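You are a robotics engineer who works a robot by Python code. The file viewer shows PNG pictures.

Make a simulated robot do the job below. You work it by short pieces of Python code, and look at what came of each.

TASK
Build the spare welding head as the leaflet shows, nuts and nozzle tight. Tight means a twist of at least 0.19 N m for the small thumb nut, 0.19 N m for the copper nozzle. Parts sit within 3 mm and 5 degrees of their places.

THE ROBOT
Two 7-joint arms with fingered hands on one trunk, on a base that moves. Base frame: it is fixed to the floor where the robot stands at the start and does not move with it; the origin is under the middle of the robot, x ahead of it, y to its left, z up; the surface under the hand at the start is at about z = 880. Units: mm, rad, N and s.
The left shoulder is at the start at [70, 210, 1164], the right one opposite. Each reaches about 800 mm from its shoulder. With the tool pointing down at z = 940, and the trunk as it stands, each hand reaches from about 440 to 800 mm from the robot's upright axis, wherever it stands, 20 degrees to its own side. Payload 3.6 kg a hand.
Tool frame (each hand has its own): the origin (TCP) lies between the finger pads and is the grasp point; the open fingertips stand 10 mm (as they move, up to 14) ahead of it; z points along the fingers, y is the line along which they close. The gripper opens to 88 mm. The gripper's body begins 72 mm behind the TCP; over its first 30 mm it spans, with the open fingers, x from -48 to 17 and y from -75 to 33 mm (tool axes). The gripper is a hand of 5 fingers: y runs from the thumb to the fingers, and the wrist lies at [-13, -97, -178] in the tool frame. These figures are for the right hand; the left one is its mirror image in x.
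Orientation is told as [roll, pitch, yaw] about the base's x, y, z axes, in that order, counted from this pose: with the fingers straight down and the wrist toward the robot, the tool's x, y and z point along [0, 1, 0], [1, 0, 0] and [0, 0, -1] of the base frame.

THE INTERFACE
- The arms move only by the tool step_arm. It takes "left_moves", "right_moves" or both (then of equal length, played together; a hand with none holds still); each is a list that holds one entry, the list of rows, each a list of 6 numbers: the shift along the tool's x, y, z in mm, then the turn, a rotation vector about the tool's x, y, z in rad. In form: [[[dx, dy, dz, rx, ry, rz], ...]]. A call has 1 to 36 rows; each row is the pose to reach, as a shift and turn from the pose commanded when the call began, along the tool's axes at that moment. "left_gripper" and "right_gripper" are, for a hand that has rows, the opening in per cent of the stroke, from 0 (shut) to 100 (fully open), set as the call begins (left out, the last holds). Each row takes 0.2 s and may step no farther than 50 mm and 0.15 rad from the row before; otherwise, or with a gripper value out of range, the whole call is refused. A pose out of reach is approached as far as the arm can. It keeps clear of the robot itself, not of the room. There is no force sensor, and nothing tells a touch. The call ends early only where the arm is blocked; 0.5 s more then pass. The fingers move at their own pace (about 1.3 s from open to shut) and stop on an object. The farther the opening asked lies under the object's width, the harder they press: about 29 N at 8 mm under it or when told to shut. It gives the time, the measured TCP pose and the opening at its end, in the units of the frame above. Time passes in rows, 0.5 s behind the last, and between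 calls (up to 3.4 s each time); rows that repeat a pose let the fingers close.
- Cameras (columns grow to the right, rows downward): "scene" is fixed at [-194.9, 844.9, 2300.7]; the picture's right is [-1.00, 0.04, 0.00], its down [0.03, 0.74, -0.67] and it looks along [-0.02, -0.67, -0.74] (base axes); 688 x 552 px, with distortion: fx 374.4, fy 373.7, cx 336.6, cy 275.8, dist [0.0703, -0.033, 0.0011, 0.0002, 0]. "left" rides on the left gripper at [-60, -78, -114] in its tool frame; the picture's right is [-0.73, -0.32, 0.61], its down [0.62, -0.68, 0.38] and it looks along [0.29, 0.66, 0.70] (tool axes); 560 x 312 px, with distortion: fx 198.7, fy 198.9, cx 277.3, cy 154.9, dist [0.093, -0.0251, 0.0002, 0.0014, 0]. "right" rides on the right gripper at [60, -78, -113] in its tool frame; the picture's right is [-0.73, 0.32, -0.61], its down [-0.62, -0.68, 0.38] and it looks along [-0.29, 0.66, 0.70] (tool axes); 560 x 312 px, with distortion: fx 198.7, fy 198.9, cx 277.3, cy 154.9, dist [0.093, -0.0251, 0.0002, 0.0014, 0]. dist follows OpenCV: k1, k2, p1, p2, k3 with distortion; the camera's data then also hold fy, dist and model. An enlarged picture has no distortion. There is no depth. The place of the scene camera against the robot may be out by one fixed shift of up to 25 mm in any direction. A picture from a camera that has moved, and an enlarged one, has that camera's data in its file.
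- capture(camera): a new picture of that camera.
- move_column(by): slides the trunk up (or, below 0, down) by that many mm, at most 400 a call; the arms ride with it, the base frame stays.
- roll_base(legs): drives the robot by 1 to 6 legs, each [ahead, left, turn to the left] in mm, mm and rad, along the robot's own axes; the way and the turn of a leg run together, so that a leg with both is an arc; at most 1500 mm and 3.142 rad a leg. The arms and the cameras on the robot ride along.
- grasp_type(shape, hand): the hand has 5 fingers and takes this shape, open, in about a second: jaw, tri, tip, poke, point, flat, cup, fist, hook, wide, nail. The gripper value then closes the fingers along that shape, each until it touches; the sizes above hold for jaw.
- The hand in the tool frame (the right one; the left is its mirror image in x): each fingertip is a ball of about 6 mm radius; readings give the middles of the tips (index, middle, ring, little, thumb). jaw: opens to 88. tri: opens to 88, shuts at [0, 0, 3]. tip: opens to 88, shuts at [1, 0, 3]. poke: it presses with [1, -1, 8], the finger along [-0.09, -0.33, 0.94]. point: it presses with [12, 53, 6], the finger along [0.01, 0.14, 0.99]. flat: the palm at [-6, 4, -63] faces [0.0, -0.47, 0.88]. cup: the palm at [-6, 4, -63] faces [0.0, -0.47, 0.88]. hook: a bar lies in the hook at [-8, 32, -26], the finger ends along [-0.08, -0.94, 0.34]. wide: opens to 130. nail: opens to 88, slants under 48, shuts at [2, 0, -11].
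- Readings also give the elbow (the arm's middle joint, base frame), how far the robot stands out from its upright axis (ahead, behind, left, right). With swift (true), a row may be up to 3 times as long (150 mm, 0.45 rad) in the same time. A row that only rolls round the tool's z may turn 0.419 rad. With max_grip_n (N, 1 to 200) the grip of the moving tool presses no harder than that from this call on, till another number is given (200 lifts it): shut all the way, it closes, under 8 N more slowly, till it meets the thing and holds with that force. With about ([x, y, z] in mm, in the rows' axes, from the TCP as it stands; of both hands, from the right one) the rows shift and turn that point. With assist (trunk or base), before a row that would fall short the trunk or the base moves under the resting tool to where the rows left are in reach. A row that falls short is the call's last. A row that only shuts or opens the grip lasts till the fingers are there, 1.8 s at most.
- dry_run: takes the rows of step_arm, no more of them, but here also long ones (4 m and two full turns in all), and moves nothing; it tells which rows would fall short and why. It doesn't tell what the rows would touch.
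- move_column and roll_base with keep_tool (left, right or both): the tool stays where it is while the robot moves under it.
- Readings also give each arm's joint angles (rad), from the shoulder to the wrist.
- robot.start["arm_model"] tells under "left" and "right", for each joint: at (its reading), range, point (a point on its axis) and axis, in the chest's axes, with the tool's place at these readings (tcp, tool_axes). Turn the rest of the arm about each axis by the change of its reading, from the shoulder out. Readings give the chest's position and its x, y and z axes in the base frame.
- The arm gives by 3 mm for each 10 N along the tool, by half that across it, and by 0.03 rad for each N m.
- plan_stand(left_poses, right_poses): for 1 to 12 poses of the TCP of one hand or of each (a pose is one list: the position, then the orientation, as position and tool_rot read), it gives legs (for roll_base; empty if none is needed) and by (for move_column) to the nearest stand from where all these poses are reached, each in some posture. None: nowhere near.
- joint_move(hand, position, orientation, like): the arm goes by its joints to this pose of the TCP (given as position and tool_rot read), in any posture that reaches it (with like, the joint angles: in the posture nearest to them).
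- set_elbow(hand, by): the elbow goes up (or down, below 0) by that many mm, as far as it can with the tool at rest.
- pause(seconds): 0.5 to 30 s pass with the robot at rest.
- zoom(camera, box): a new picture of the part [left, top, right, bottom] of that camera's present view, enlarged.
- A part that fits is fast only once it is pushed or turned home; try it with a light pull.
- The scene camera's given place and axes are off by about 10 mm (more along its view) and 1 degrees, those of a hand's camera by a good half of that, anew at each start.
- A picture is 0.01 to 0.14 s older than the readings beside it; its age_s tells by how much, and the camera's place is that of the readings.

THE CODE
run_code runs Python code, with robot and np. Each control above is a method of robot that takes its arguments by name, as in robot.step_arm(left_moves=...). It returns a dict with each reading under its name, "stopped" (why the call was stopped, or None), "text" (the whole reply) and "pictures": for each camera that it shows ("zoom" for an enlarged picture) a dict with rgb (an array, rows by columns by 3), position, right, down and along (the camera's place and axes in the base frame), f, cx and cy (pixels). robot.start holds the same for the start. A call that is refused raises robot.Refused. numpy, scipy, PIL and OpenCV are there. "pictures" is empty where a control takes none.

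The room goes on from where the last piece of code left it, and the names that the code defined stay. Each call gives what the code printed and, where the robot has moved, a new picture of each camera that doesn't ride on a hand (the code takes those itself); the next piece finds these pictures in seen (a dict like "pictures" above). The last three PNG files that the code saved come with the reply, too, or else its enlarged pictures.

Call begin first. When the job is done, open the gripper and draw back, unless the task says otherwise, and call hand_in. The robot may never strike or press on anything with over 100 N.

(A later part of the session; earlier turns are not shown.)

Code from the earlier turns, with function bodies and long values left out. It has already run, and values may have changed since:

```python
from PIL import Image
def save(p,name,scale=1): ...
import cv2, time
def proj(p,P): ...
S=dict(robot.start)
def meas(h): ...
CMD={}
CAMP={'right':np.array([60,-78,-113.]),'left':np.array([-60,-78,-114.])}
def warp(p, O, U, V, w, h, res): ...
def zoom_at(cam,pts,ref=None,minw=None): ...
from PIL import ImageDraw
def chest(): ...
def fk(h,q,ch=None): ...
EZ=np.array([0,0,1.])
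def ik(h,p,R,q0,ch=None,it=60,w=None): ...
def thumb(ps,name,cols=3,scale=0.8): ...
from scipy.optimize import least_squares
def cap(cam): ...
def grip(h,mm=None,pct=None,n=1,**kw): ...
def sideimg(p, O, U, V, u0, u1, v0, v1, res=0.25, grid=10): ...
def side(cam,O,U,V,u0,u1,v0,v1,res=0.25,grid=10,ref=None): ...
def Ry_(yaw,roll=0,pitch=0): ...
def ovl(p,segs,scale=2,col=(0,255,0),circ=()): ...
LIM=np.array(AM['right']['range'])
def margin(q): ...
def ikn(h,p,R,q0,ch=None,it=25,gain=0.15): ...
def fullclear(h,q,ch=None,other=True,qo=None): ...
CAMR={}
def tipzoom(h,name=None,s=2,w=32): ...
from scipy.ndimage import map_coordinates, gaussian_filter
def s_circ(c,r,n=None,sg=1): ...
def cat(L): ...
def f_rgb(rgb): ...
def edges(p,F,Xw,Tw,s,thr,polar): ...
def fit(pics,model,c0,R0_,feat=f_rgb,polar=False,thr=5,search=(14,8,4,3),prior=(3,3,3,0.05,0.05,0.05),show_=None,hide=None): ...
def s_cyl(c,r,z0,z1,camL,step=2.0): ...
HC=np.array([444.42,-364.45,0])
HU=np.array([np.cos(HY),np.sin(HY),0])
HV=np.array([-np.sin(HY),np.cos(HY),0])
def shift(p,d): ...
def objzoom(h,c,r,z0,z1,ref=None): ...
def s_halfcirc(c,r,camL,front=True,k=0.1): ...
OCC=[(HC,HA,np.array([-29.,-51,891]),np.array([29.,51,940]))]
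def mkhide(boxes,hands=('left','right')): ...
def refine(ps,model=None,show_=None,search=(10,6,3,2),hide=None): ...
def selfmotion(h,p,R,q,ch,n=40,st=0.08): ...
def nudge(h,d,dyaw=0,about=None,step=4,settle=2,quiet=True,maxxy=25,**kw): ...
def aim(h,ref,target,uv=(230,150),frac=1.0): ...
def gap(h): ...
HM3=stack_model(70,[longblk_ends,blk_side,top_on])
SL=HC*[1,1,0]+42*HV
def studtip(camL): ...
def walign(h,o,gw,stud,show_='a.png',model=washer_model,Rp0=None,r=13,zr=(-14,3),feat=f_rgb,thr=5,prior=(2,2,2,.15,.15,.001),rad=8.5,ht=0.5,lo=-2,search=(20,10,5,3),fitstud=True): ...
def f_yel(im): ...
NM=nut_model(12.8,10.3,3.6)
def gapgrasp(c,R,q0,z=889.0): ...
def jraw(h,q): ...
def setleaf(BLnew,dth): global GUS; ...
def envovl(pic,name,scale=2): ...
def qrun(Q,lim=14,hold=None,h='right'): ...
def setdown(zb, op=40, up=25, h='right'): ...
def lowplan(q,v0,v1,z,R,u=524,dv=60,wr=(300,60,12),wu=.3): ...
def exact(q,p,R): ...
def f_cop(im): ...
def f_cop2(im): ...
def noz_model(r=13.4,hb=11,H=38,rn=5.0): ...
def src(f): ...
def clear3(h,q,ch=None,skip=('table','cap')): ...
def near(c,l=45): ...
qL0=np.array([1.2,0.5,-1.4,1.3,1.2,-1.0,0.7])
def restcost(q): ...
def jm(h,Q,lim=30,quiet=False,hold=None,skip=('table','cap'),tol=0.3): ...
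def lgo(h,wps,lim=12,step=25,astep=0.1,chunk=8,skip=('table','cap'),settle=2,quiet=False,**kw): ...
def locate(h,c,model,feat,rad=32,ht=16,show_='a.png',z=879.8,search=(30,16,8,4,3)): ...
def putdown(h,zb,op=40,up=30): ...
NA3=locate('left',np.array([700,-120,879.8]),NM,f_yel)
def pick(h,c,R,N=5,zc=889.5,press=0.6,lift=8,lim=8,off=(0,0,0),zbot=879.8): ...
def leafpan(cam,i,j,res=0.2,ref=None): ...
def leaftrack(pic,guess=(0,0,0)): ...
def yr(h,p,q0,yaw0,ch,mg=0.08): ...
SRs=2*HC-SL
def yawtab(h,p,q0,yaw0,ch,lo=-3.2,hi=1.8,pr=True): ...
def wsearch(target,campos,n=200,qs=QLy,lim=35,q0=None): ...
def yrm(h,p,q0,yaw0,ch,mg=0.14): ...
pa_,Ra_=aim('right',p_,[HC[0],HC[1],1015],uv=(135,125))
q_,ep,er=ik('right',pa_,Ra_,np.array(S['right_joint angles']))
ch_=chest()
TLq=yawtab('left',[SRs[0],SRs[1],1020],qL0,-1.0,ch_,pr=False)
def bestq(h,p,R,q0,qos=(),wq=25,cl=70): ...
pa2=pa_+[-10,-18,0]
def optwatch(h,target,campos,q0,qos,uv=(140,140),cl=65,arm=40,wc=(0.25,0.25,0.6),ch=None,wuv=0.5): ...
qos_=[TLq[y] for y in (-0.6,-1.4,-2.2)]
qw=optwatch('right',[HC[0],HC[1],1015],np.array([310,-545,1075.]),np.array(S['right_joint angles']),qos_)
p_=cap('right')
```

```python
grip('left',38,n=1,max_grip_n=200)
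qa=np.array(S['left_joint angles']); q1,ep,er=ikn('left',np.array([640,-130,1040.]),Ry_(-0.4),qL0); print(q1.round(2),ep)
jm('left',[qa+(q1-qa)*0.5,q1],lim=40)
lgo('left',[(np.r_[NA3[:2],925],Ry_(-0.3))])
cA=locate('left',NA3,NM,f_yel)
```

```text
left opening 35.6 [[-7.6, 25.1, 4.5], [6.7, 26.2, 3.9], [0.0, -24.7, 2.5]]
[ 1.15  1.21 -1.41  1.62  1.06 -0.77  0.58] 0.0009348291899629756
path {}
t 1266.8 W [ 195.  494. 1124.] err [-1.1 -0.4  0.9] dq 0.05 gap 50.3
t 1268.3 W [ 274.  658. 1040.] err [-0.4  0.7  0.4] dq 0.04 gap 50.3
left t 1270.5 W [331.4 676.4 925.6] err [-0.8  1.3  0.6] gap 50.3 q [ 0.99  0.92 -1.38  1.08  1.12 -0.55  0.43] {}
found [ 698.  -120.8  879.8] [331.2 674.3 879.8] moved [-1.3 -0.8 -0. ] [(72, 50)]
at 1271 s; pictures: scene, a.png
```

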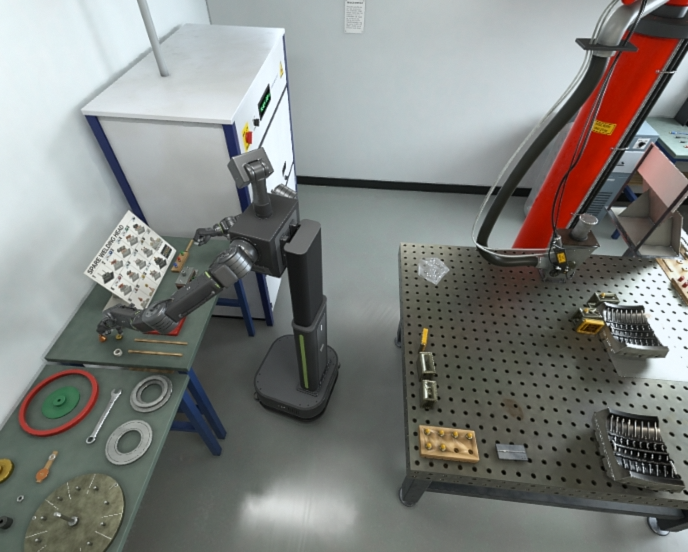

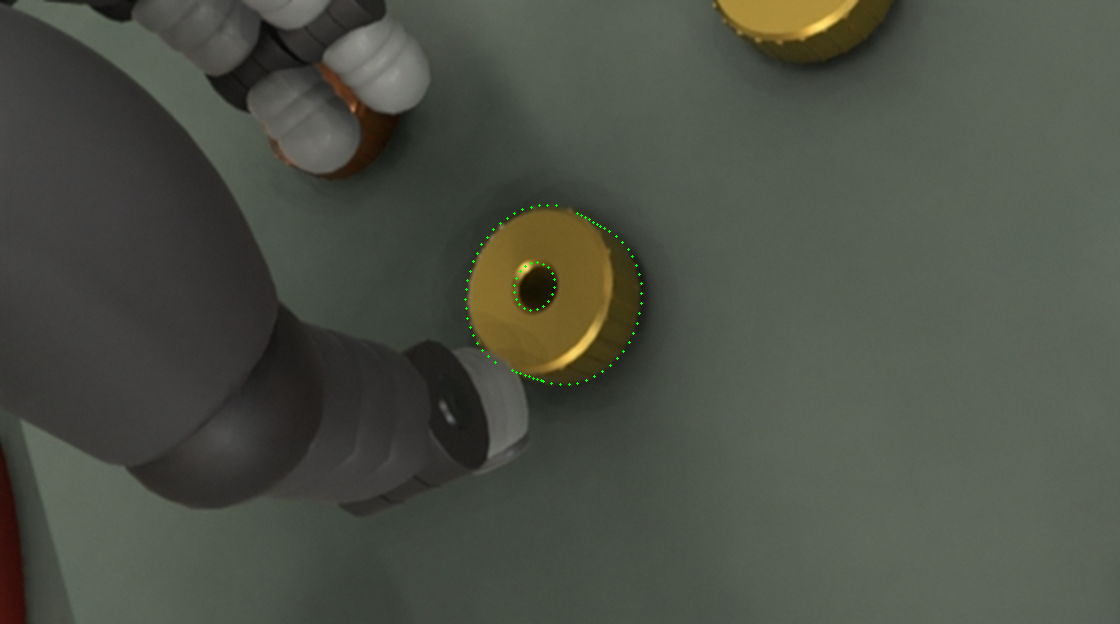

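```python
gA=pick('left',cA,Ry_(-0.3),N=6); assert gap('left')>27
z1_=tipzoom('left',w=28); save(z1_,'a.png',2)
SLx=SL+[-0.2,-0.5,0]; SRx=SRs+[-0.2,-0.5,0]; print(SL,SRs)
lgo('left',[(np.r_[cA[:2],960],Ry_(-0.3)),(np.array([600,-200,1060]),Ry_(-0.5)),(np.r_[SRx[:2],1075],Ry_(-0.6))],lim=20,step=30)
p_=cap('right'); t_,R_=meas('left'); c0=t_+R_@gA[0]
save(objzoom('right',c0,22,c0[2]-8,c0[2]+15,p_),'b.png',2)
```

```text
descend: bias [1.7 0.6 0.9] now [ 697.5 -121.2  890. ] cmd [ 698.  -120.8  888.9]
left opening 16.1 [[-8.8, 11.5, 3.8], [6.8, 13.4, 2.6], [-0.4, -17.8, 2.8]]
gap 30.2 nominal [ 1.2  1.7 11.3]
[ 449.91 -322.81    0.  ] [ 438.93 -406.09    0.  ]
left t 1284.4 W [ 113.   357.  1075.3] err [1.1 0.1 0.3] gap 30.8 q [ 1.34  0.64 -1.62  2.1   0.69 -1.33  1.35] {'studL': 40.2, 'stub': 29.8}
at 1284 s; pictures: scene, a.png, b.png
```

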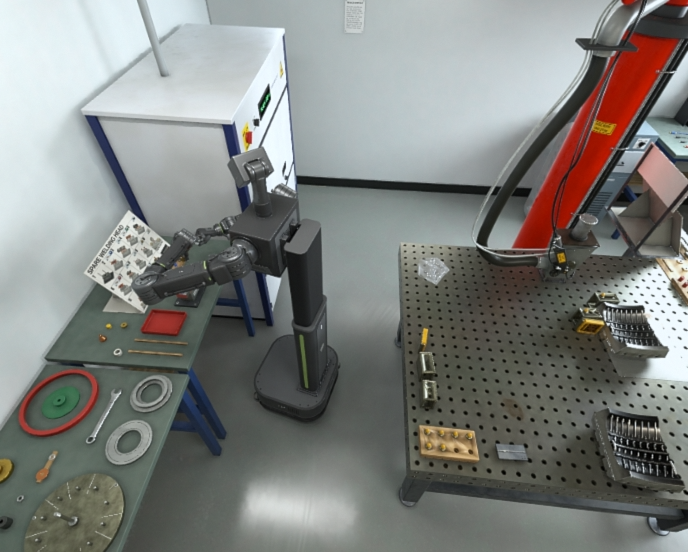

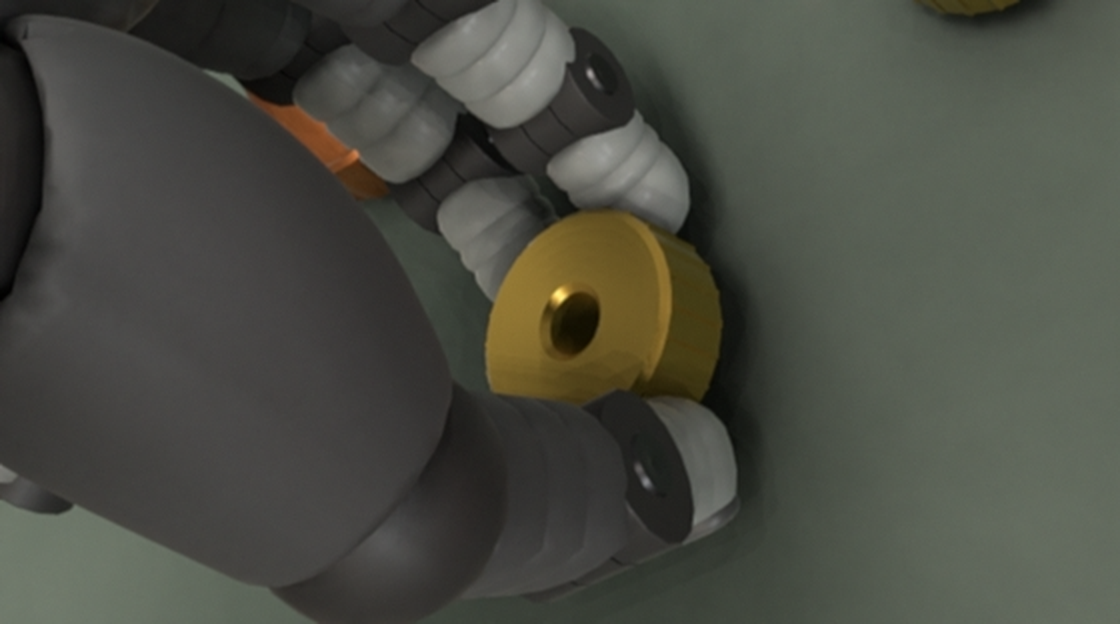

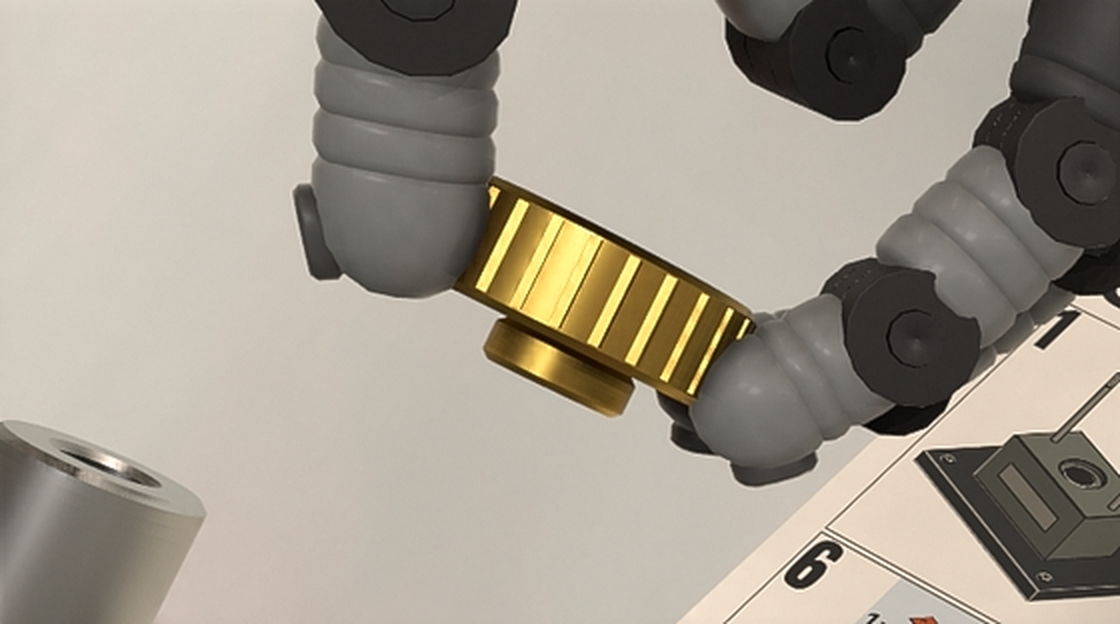

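```python
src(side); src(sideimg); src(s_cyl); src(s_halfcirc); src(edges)
def sidev(pic,c,w=50,h=40,res=0.08,name=None,grid=5):
    # vertical plane through c, facing the camera
    d=np.array(c)-pic['position']; d[2]=0; d/=np.linalg.norm(d); rt=np.array([d[1],-d[0],0])
    im=Image.fromarray(warp(pic,np.array(c)-rt*w/2+EZ*h/2,rt,-EZ,w,h,res)); dr=ImageDraw.Draw(im)
    for zz in np.arange(np.ceil((c[2]-h/2)/grid)*grid,c[2]+h/2,grid):
        v=(c[2]+h/2-zz)/res; dr.line([(0,v),(10,v)],fill=(255,0,0)); dr.text((12,v-5),'%d'%zz,fill=(255,0,0))
    for a in np.arange(-np.floor(w/2/grid)*grid,w/2,grid):
        u=(w/2+a)/res; dr.line([(u,0),(u,10)],fill=(255,0,0)); dr.text((u+2,10),'%d'%a,fill=(255,0,0))
    if name: im.save(name)
    return im
zr1=objzoom('right',c0,22,c0[2]-8,c0[2]+15,p_); sidev(zr1,c0+[0,0,5],44,30,0.04,'a.png',2); print(c0,zr1['position'])
```

```text
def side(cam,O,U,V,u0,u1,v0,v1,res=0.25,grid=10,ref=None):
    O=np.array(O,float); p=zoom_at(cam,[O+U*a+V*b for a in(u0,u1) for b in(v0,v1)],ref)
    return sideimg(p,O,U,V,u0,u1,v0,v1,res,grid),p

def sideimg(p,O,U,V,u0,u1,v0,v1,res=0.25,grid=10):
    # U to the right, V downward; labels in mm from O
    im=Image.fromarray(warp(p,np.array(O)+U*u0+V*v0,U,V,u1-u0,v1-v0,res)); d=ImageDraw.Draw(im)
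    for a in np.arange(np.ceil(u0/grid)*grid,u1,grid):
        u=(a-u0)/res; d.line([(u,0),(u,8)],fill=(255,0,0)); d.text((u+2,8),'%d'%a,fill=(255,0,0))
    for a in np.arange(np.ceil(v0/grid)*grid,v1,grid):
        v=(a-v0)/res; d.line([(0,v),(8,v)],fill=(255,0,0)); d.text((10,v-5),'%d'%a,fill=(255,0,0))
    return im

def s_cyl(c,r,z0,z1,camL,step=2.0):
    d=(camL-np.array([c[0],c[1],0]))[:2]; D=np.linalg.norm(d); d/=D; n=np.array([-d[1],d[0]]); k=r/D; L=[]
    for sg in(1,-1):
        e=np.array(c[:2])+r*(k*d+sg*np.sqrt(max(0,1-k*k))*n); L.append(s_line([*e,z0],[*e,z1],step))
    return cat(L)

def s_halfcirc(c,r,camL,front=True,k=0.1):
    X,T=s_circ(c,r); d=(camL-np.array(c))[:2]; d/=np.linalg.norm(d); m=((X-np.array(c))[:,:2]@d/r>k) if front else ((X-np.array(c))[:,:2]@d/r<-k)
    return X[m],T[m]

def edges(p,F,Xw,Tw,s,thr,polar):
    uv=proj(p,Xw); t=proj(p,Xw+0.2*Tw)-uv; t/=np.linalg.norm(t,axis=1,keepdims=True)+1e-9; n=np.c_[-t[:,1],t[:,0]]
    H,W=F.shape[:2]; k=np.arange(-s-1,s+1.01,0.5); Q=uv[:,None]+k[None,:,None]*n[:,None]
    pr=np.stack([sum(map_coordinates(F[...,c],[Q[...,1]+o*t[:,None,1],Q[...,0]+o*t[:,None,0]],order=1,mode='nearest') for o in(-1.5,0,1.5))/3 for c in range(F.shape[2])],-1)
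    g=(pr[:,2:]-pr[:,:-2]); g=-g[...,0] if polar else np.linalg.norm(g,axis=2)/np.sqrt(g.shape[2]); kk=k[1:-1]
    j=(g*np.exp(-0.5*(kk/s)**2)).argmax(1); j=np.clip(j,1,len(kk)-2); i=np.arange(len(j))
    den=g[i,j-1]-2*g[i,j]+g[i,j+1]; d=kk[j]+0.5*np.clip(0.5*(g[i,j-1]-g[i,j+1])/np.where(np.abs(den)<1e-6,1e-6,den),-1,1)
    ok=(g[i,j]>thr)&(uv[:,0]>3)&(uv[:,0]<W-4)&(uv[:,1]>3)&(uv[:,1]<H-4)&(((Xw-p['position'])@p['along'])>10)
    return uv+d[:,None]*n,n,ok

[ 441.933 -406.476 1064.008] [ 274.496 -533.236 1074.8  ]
at 1284 s; pictures: a.png
```

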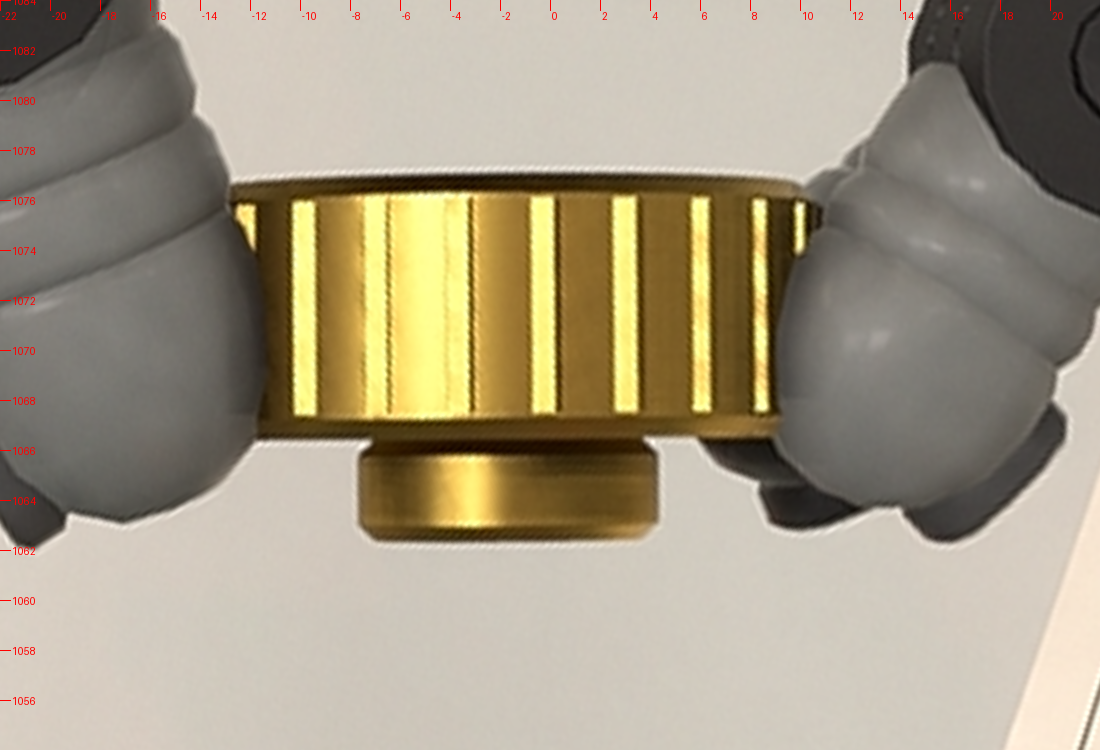

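```python
def NM2(camL):
    el=np.arctan2(camL[2]-10,np.linalg.norm(camL[:2])); L=[s_halfcirc([0,0,13.7],12.5,camL,False),s_halfcirc([0,0,4.3],12.6,camL,True),s_cyl((0,0),12.9,5,13,camL,1.2)]
    if el>0.35: L+=[s_circ([0,0,14],3.7,24),s_halfcirc([0,0,13.6],12.4,camL,True)]
    else: L+=[s_cyl((0,0),6,0.4,2.6,camL,0.4),s_halfcirc([0,0,0],5.6,camL,True)]
    return cat(L)
gw=meas('left')[1].T@(np.array([441.0,-405,1062.4])-meas('left')[0]); print(gw)
nudge('left',[0,0,-32],step=8,settle=3)
c,s,gw=walign('left','right',gw,SRx,model=NM2,r=17,zr=(-14,16),rad=13,lo=4,ht=14,prior=(2,2,2,.1,.1,.001),search=(24,12,6,3)); print(gw)
```

```text
[ 1.94   0.142 12.896]
  cam shift [ 0.62 -0.71 -1.9 ] [(1037, 704)]
  cam shift [ 0.02 -0.27 -1.21] [(1174, 861)]
centre [   0.67    0.74 1026.73] stud [  -0.06    0.06 1024.06] [(9, 7), (27, 13)] tilt [ 0.018 -0.015] [(51, 21), (21, 12)] open 15.2 t 1285.8
[ 2.595  0.531 12.569]
at 1286 s; pictures: scene, a.png
```

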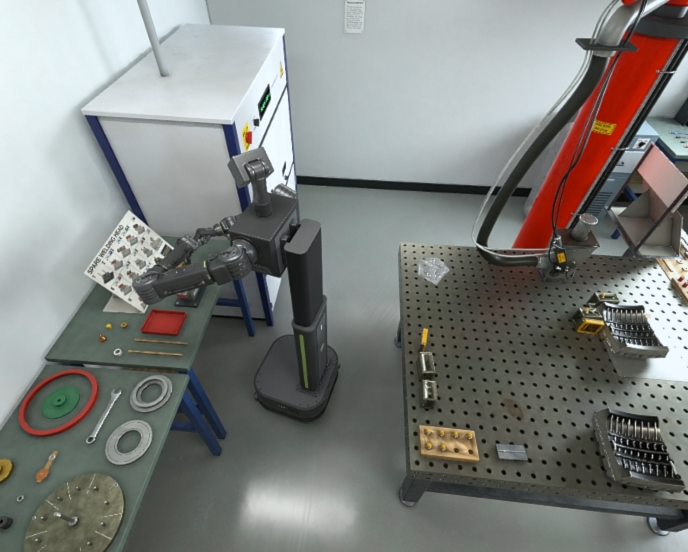

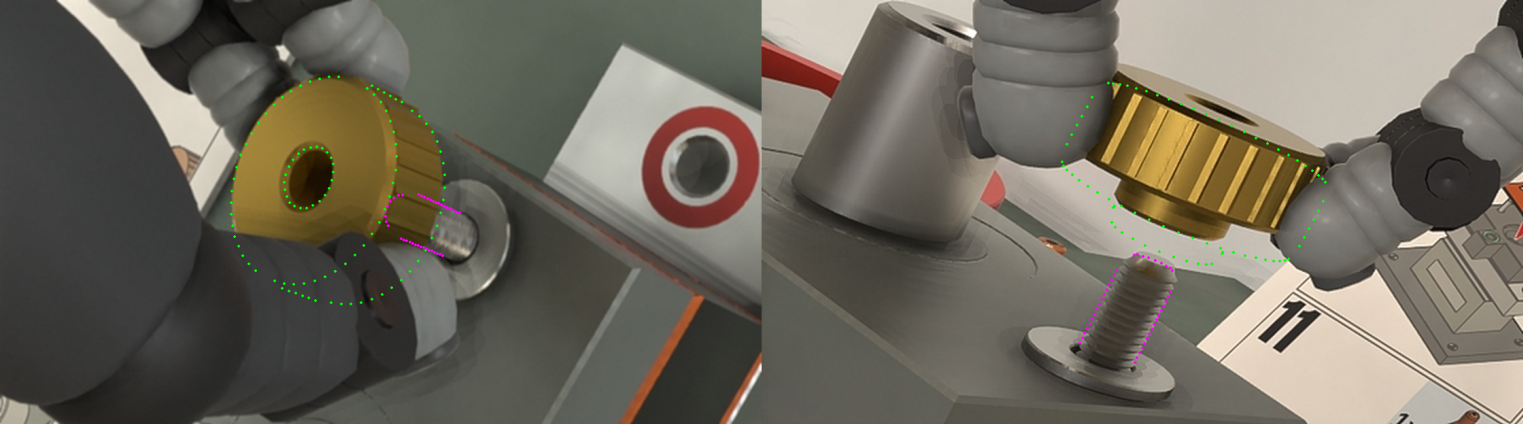

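```python
def NM2(camL):
    el=np.arctan2(camL[2]-10,np.linalg.norm(camL[:2]))
    if el>0.45: L=[s_halfcirc([0,0,13.7],12.5,camL,False),s_halfcirc([0,0,4.3],12.6,camL,True),s_cyl((0,0),12.9,5,13,camL,1.2),s_circ([0,0,14],3.7,24),s_halfcirc([0,0,13.6],12.4,camL,True)]
    else:
        X,T=s_halfcirc([0,0,4.1],12.3,camL,True,0.6); d=camL[:2]/np.linalg.norm(camL[:2]); m=np.abs(X[:,0]*d[1]-X[:,1]*d[0])>6.5
        L=[s_halfcirc([0,0,14],12.1,camL,False,0.55),(X[m],T[m]),s_cyl((0,0),6,0.6,2.4,camL,0.25),s_halfcirc([0,0,0.1],5.6,camL,True)]
    return cat(L)
def pair(h,o,c0,r,zr,occ=()):
    rh,ro=cap(h),cap(o)
    big=lambda hh,ref:zoom_at(hh,[HC+HU*a+HV*b+EZ*c for a in(-46,26) for b in(-62,62) for c in(960,1035)],ref)
    a,A,b,B=objzoom(h,c0,r,c0[2]+zr[0],c0[2]+zr[1],rh),big(h,rh),objzoom(o,c0,r,c0[2]+zr[0],c0[2]+zr[1],ro),big(o,ro)
    hd=mkhide(OCC+list(occ)); dh=refine([A],HM3,hide=hd); do=refine([B],HM3,hide=hd)
    return shift(a,dh),shift(b,do),dh,rh['tcp']
def drawfit(ps,items,name):
    ims=[]
    for p in ps:
        im=ovl(p,[],2); d=ImageDraw.Draw(im)
        for model,c,Rp,col in items:
            XX,_=model(Rp.T@(p['position']-c))
            for u,v in (proj(p,c+XX@Rp.T)+0.5)*2-0.5: d.ellipse([u-1.5,v-1.5,u+1.5,v+1.5],fill=col)
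        ims.append({'rgb':np.array(im)})
    thumb(ims,name,2,0.68)
def nalign(gw,stud,show_='a.png',search=(20,10,5,3),Rp0=np.eye(3)):
    tt,Rt=meas('left'); c0=tt+Rt@gw
    a,b,dh,(tt,Rt)=pair('left','right',c0,17,(-14,16),[(c0,np.eye(3),np.array([-13,-13,0.]),np.array([13,13,14.]))])
    hl=mkhide([],('left',)); hide=lambda p,X: hl(p,X) if p is a else np.zeros(len(X),bool)
    c,Rp,info=fit([a,b],NM2,c0+dh,Rp0,f_yel,False,6,search=search,prior=(2,2,2,.1,.1,.001),hide=hide)
    def hd2(p,X):
        D=p['position']-X; out=hl(p,X)
        for zz,rad in((0,6.3),(2,6.3),(4,13),(9,13),(14,13)):
            t=(c[2]+zz-X[:,2])/D[:,2]; Q=X+t[:,None]*D; out|=(t>0)&(np.linalg.norm((Q-c)[:,:2],axis=1)<rad)
        return out
    s,_,si=fit([a,b],studtip,np.r_[stud[:2],1024.],np.eye(3),f_rgb,False,5,search=(7,5,3),prior=(.6,.6,.5,1e-3,1e-3,1e-3),hide=hd2)
    if show_: drawfit((a,b),[(NM2,c,Rp,(0,255,0)),(studtip,s,np.eye(3),(255,0,255))],show_)
    print('t',S['t'],'nut',(c-stud*[1,1,0]).round(2),'stud',(s-stud*[1,1,0]).round(2),si,'tilt',Rp[:2,2].round(3),info,'gap',gap('left'))
    return c,s,Rt.T@(c-dh-tt),Rp,(a,b)
gw=gw+[-1.5,0,-2.0]
c,s,gw,Rp,ab=nalign(gw,SRx); print(gw)
```

```text
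cam shift [ 0.63 -0.71 -1.92] [(1038, 716)]
  cam shift [ 0.01 -0.27 -1.2 ] [(1173, 857)]
t 1285.8 nut [  -1.73   -0.75 1028.74] stud [  -0.03    0.08 1023.99] [(5, 4), (31, 15)] tilt [0.124 0.116] [(20, 9), (43, 24)] gap 30.8
[-0.001 -0.639 10.543]
at 1286 s; pictures: a.png
```

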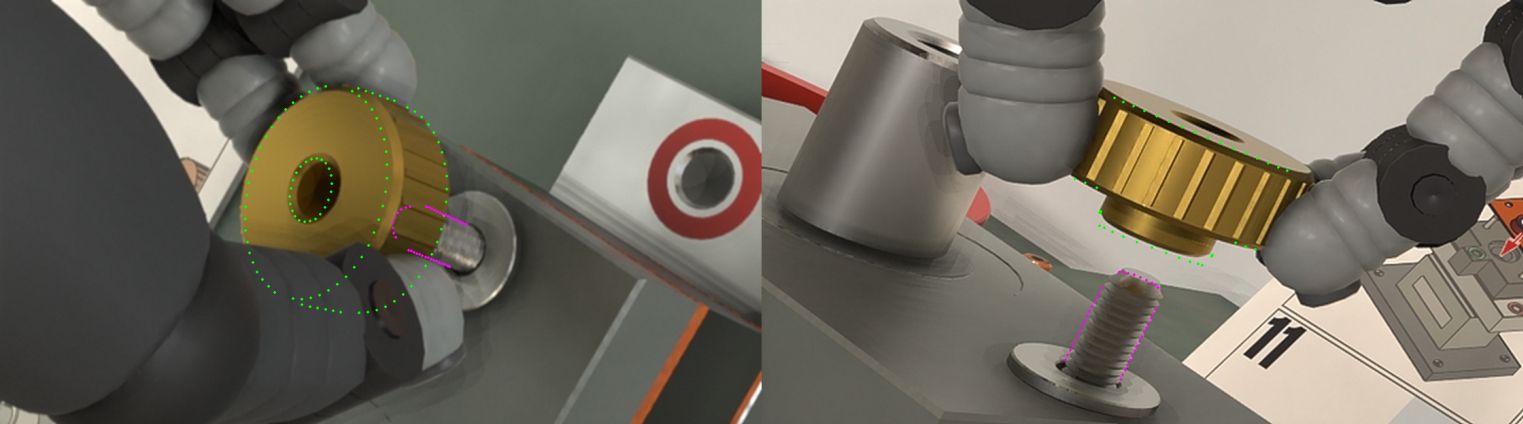

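```python
a,b=ab
hl=mkhide([],('left',)); 
# plain hide for the left view: only the thumb region
def hideL(p,X):
    if p is not a: return np.zeros(len(X),bool)
    t,R=meas('left'); F=np.array(S['left_fingertips']); uv=proj(p,X); rgb=np.asarray(p['rgb']).astype(float)
    Y=gaussian_filter(f_yel(rgb)[...,0],1.0)>35; Yd=cv2.dilate(Y.astype(np.uint8),np.ones((25,25),np.uint8))
    return Yd[np.clip(uv[:,1].astype(int),0,311),np.clip(uv[:,0].astype(int),0,559)]==0
for z0_ in (1029.3,):
    c,Rp,info=fit([a,b],NM2,np.r_[SRx[:2]+[-0.5,0],z0_],np.eye(3),f_rgb,False,4,search=(10,6,3),prior=(2,2,1,.02,.02,.001),hide=lambda p,X: hl(p,X) if p is a else np.zeros(len(X),bool))
    print((c-SRx*[1,1,0]).round(2),Rp[:2,2].round(3),info)
drawfit((a,b),[(NM2,c,Rp,(0,255,0)),(studtip,s,np.eye(3),(255,0,255))],'a.png')
i1=sidev(a,np.r_[s[:2],1032],36,54,0.07,None,2); i2=sidev(b,np.r_[s[:2],1032],36,54,0.07,None,2)
for im in (i1,i2): ImageDraw.Draw(im).line([(im.width/2,0),(im.width/2,im.height)],fill=(0,255,255))
Image.fromarray(np.hstack([np.array(i1),np.array(i2)])).save('b.png')
```

```text
[  -1.03    0.2  1029.27] [-0.004  0.016] [(63, 25), (47, 30)]
at 1286 s; pictures: a.png, b.png
```

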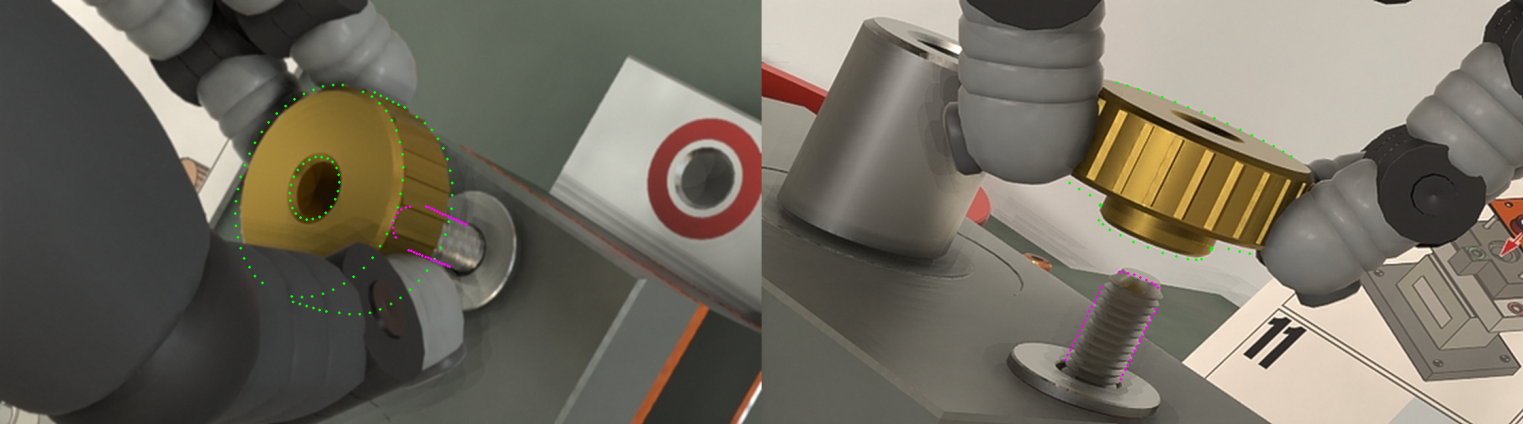

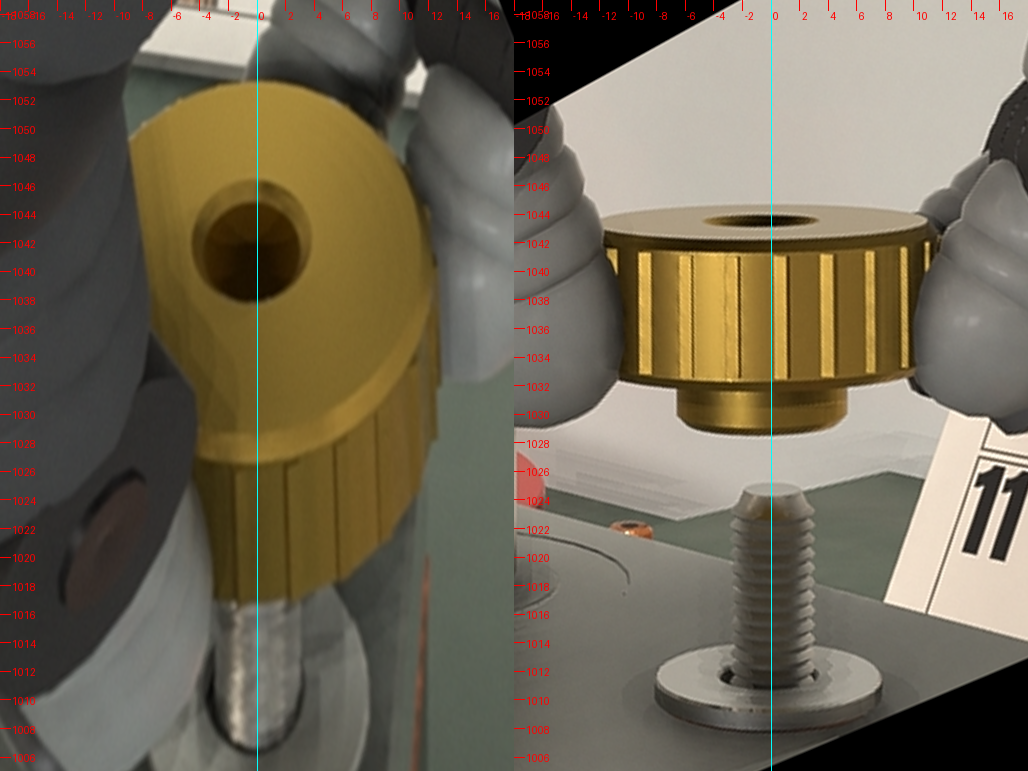

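```python
def NM2(camL):
    el=np.arctan2(camL[2]-10,np.linalg.norm(camL[:2]))
    if el>0.45: L=[s_halfcirc([0,0,13.7],12.0,camL,False),s_halfcirc([0,0,4.3],12.2,camL,True),s_cyl((0,0),12.4,5,13,camL,1.2),s_circ([0,0,14],3.9,24),s_halfcirc([0,0,13.4],12.1,camL,True)]
    else:
        X,T=s_halfcirc([0,0,4.1],11.8,camL,True,0.6); d=camL[:2]/np.linalg.norm(camL[:2]); m=np.abs(X[:,0]*d[1]-X[:,1]*d[0])>6.5
        L=[s_halfcirc([0,0,14],11.6,camL,False,0.55),(X[m],T[m]),s_cyl((0,0),5.95,0.9,2.4,camL,0.25),s_halfcirc([0,0,0.1],5.5,camL,True)]
    return cat(L)
def nalign(gw,stud,show_='a.png',search=(10,6,3),sv='b.png'):
    tt,Rt=meas('left'); c0=tt+Rt@gw
    a,b,dh,(tt,Rt)=pair('left','right',c0,17,(-14,16),[(c0,np.eye(3),np.array([-13,-13,0.]),np.array([13,13,14.]))])
    hl=mkhide([],('left',)); hide=lambda p,X: hl(p,X) if p is a else np.zeros(len(X),bool)
    c,Rp,info=fit([a,b],NM2,c0+dh,np.eye(3),f_rgb,False,4,search=search,prior=(2,2,1.5,.03,.03,.001),hide=hide)
    s=np.r_[stud[:2],1024.]
    if show_: drawfit((a,b),[(NM2,c,Rp,(0,255,0))],show_)
    if sv: sides((a,b),np.r_[s[:2],1030],sv)
    print('t',S['t'],'nut',(c-stud*[1,1,0]).round(2),'tilt',Rp[:2,2].round(3),info,'gap',gap('left'))
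    return c,Rt.T@(c-dh-tt),Rp,(a,b)
def sides(ps,c,name,w=36,h=50,res=0.07):
    ims=[sidev(p,c,w,h,res,None,2) for p in ps]
    for im in ims: ImageDraw.Draw(im).line([(im.width/2,0),(im.width/2,im.height)],fill=(0,255,255))
    Image.fromarray(np.hstack([np.array(i) for i in ims])).save(name)
tt,Rt=meas('left'); gw=Rt.T@(np.r_[SRx[:2]+[-0.7,0.5],1029.3]-np.array([0.63,-0.71,-1.92])-tt); print(gw,S['left_fingertips'])
nudge('left',[0.7,-0.5,-3.5],step=2,settle=3)
c,gw,Rp,ab=nalign(gw,SRx); print(gw)
```

```text
[ 1.621 -0.486  9.98 ] [[-6.5, 12.3, 4.0], [8.1, 15.0, 4.1], [21.2, -3.5, -54.1], [31.1, -5.0, -59.2], [1.2, -17.1, 3.2]]
  cam shift [-1.23 -0.11 -0.73] [(1000, 656)]
  cam shift [ 0.07 -0.17 -1.27] [(1167, 849)]
t 1286.9 nut [  -3.6    -1.33 1029.17] tilt [0.022 0.008] [(71, 40), (23, 10)] gap 30.8
[-1.32  -2.288  8.802]
at 1287 s; pictures: scene, a.png, b.png
```

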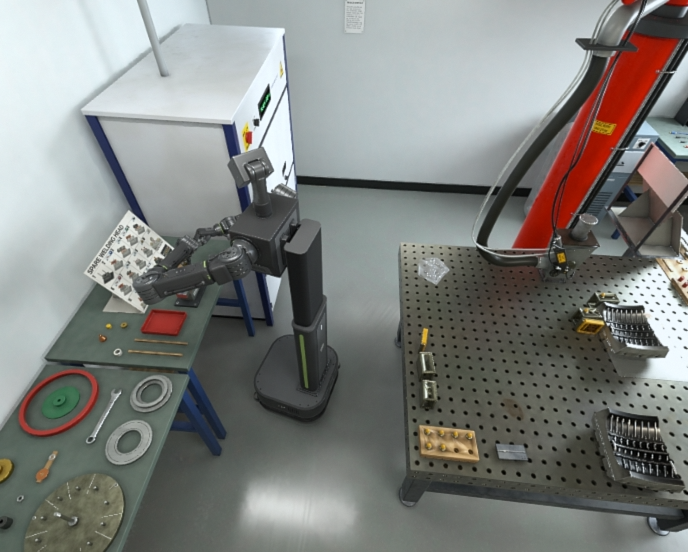

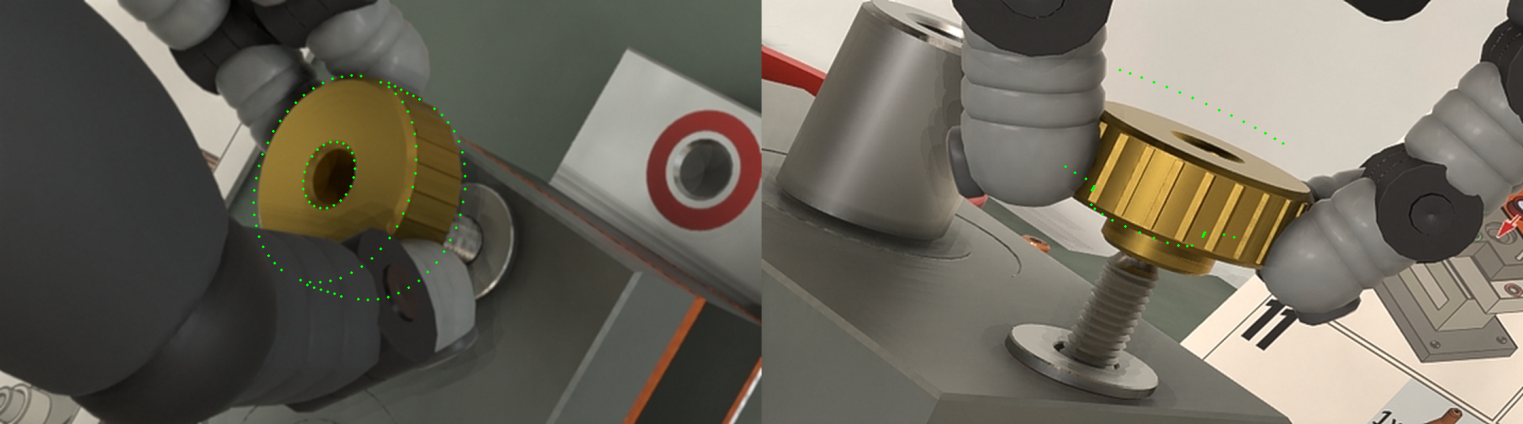

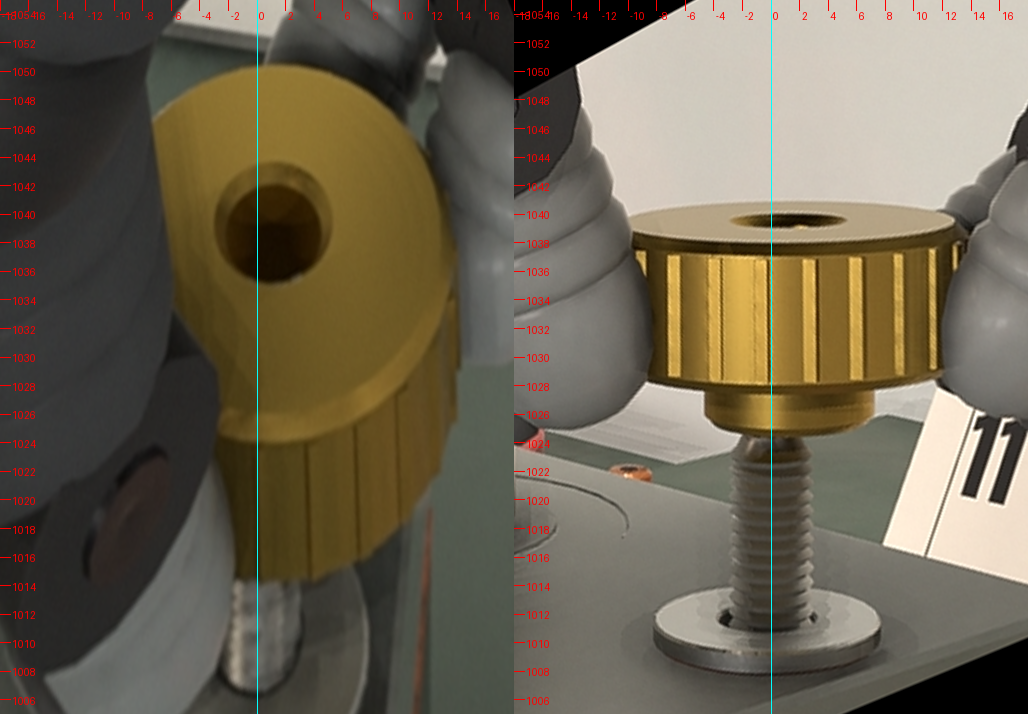

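```python
def look(stud,name='b.png',zc=1028,w=36,h=50,both=True):
    c0=np.r_[stud[:2],zc-2.]
    if both:
        a,b,dh,tcp=pair('left','right',c0,17,(-18,20),[(c0,np.eye(3),np.array([-13,-13,-14.]),np.array([13,13,14.]))]); sides((a,b),np.r_[stud[:2],zc],name,w,h); return a,b
    b=shift(objzoom('right',c0,17,zc-20,zc+18),DR); sides((b,),np.r_[stud[:2],zc],name,w,h); return b
DR=np.array([0.05,-0.2,-1.25])
nudge('left',[-0.6,0.7,0],step=2,settle=2); nudge('left',[0,0,-2],step=1,settle=3)
ab=look(SRx); print(meas('left')[0],CMD['left'][0])
```

```text
cam shift [-0.58 -1.11 -1.33] [(974, 665)]
  cam shift [-0.03 -0.35 -1.19] [(1093, 817)]
[ 437.9 -407.2 1036.2] [ 438.83 -406.39 1037.5 ]
at 1289 s; pictures: scene, b.png
```

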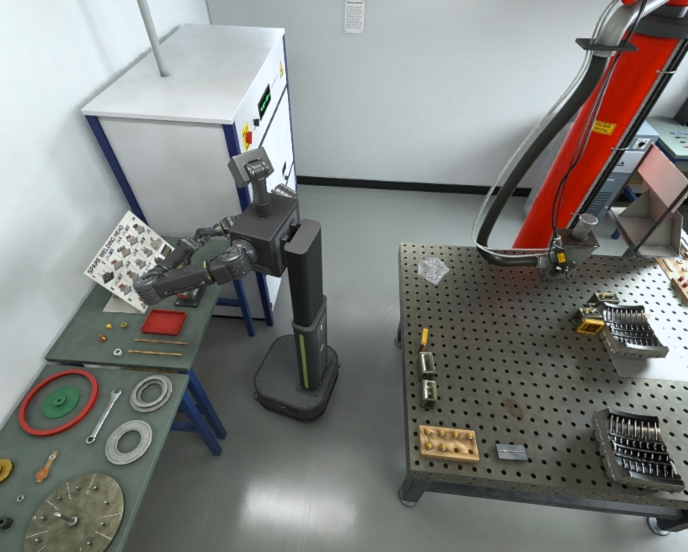

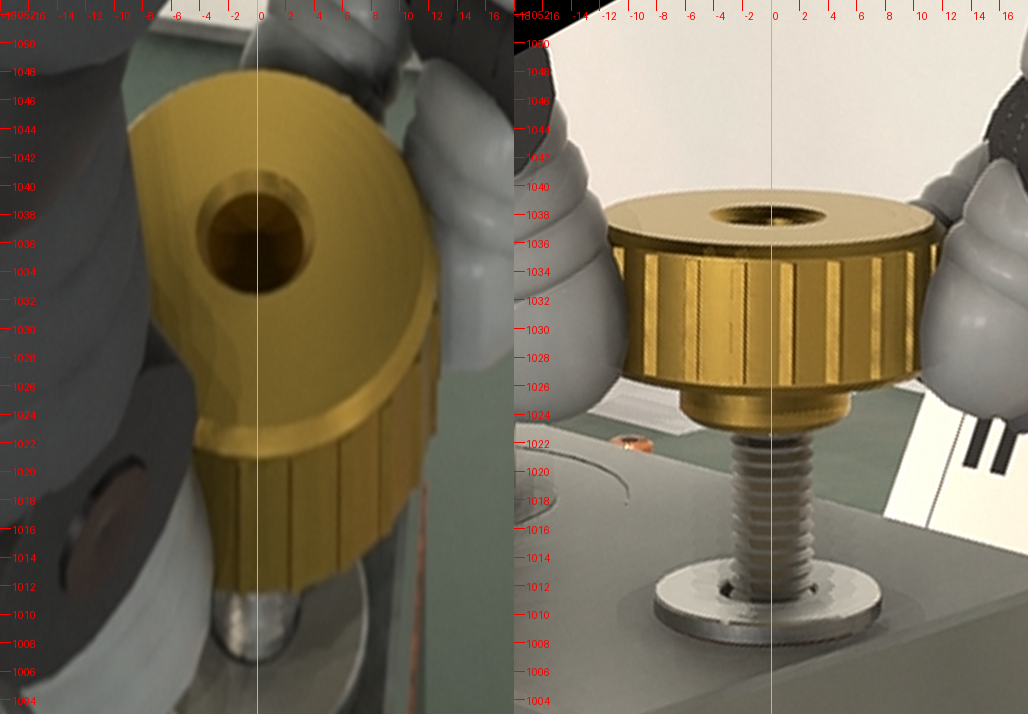

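```python
b1=look(SRx,both=False); nudge('left',[0,0,-1],step=1,settle=2); b2=look(SRx,both=False); nudge('left',[0,0,-1],step=1,settle=2); b3=look(SRx,both=False)
sides((b1,b2,b3),np.r_[SRx[:2],1026],'b.png',34,40); print(meas('left')[0],CMD['left'][0],gap('left'))
```

```text
[ 437.8 -406.  1036. ] [ 438.83 -406.39 1035.5 ] 30.2
at 1290 s; pictures: scene, b.png
```

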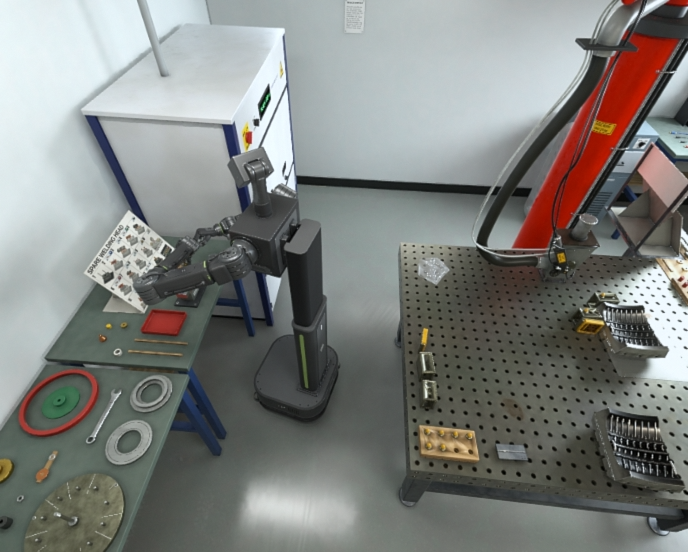

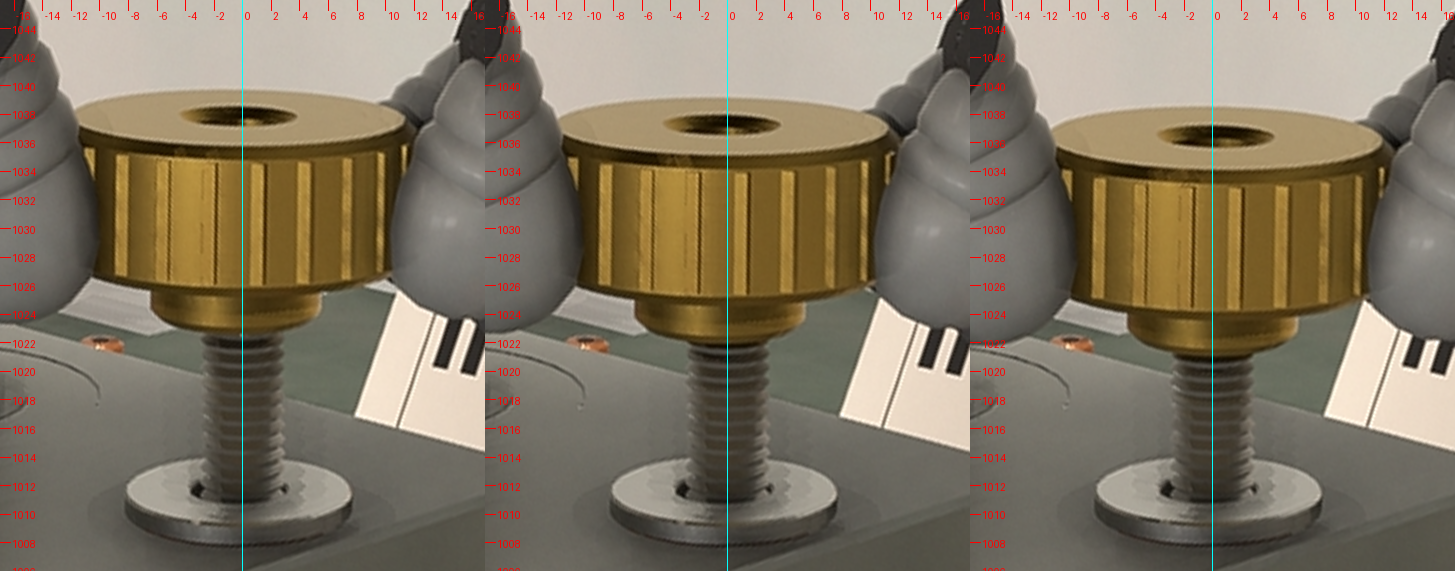

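```python
def nutz(b,stud,feat=f_yel,thr=30,r=5.6,lat=(-1.5,0,1.5),z0=1005,z1=1040):
    c=np.r_[stud[:2],0]; d=c-b['position']; d[2]=0; d/=np.linalg.norm(d); rt=np.array([d[1],-d[0],0]); F=gaussian_filter(feat(np.asarray(b['rgb']))[...,0],0.7); zs=np.arange(z1,z0,-0.05); out=[]
    for l in lat:
        X=c-d*np.sqrt(r*r-l*l)+rt*l+zs[:,None]*EZ; uv=proj(b,X); v=map_coordinates(F,[uv[:,1],uv[:,0]],order=1); k=np.where(v>thr)[0]
        runs=np.split(k,np.where(np.diff(k)>8)[0]+1); rr=max(runs,key=len); out.append(zs[rr[-1]])
    return round(float(np.median(out)),2)
print([nutz(b,SRx) for b in (b1,b2,b3)])
zprev=nutz(b3,SRx); bs_=[]
for i in range(4):
    nudge('left',[0,0,-1.5],step=1,settle=2); b=look(SRx,both=False); zz=nutz(b,SRx); bs_.append(b); print(zz,'tcp',meas('left')[0],CMD['left'][0][2],gap('left'))
    if zprev-zz<0.5: break
    zprev=zz
sides(bs_[-3:],np.r_[SRx[:2],1024],'b.png',34,40)
```

```text
[1023.1, 1022.15, 1021.2]
1019.2 tcp [ 439.1 -408.3 1032.5] 1034.0 30.2
1018.1 tcp [ 437.  -408.1 1032.8] 1032.5 30.8
1016.15 tcp [ 437.4 -407.  1029.6] 1031.0 30.5
1015.15 tcp [ 437.4 -407.7 1027.6] 1029.5 30.8
at 1294 s; pictures: scene, b.png
```

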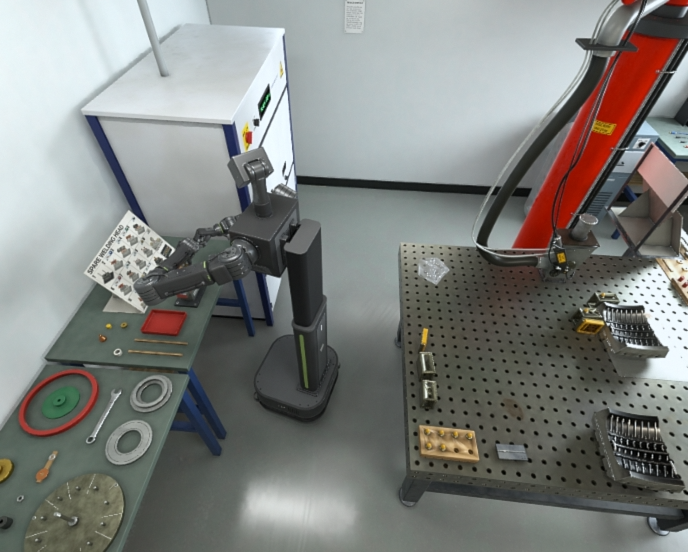

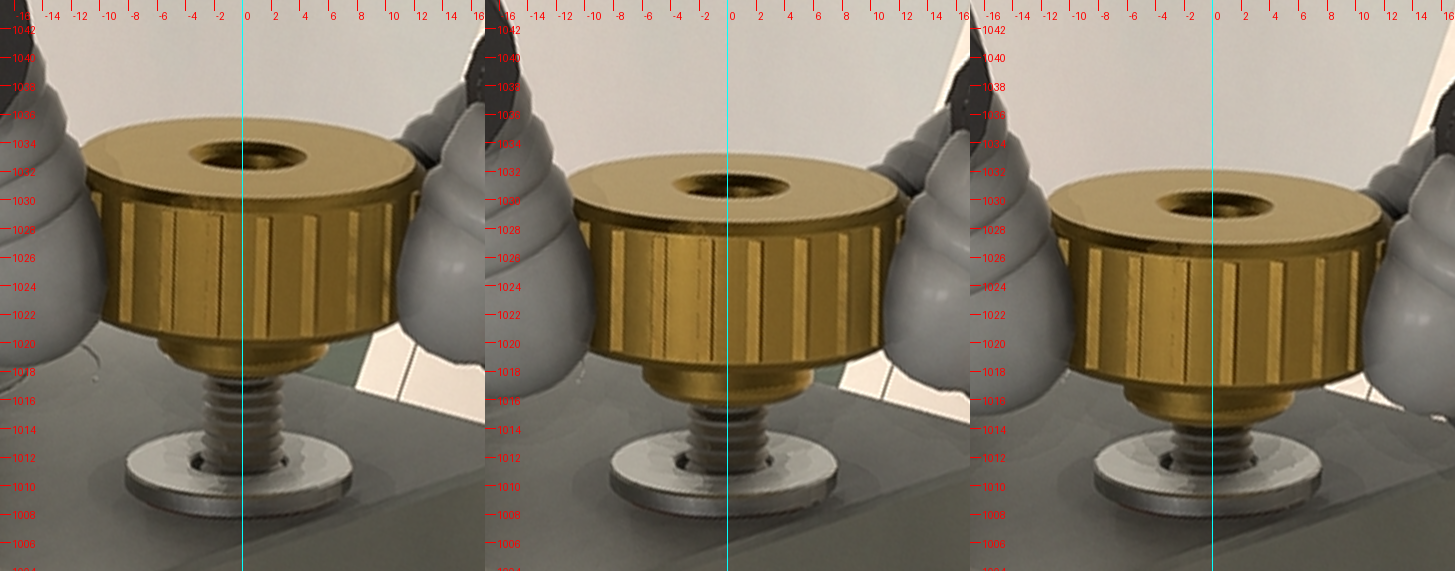

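```python
zprev=1015.15; bs_=[b]
for i in range(4):
    nudge('left',[0,0,-1.0],step=1,settle=2); b=look(SRx,both=False); zz=nutz(b,SRx); bs_.append(b); print(zz,'tcp',meas('left')[0],CMD['left'][0][2],gap('left'))
    if zprev-zz<0.25: break
    zprev=zz
sides(bs_[-3:],np.r_[SRx[:2],1022],'b.png',34,40)
```

```text
1014.25 tcp [ 438.4 -406.8 1026.8] 1028.5 30.8
1014.15 tcp [ 438.5 -406.7 1026.8] 1027.5 30.5
at 1295 s; pictures: scene, b.png
```

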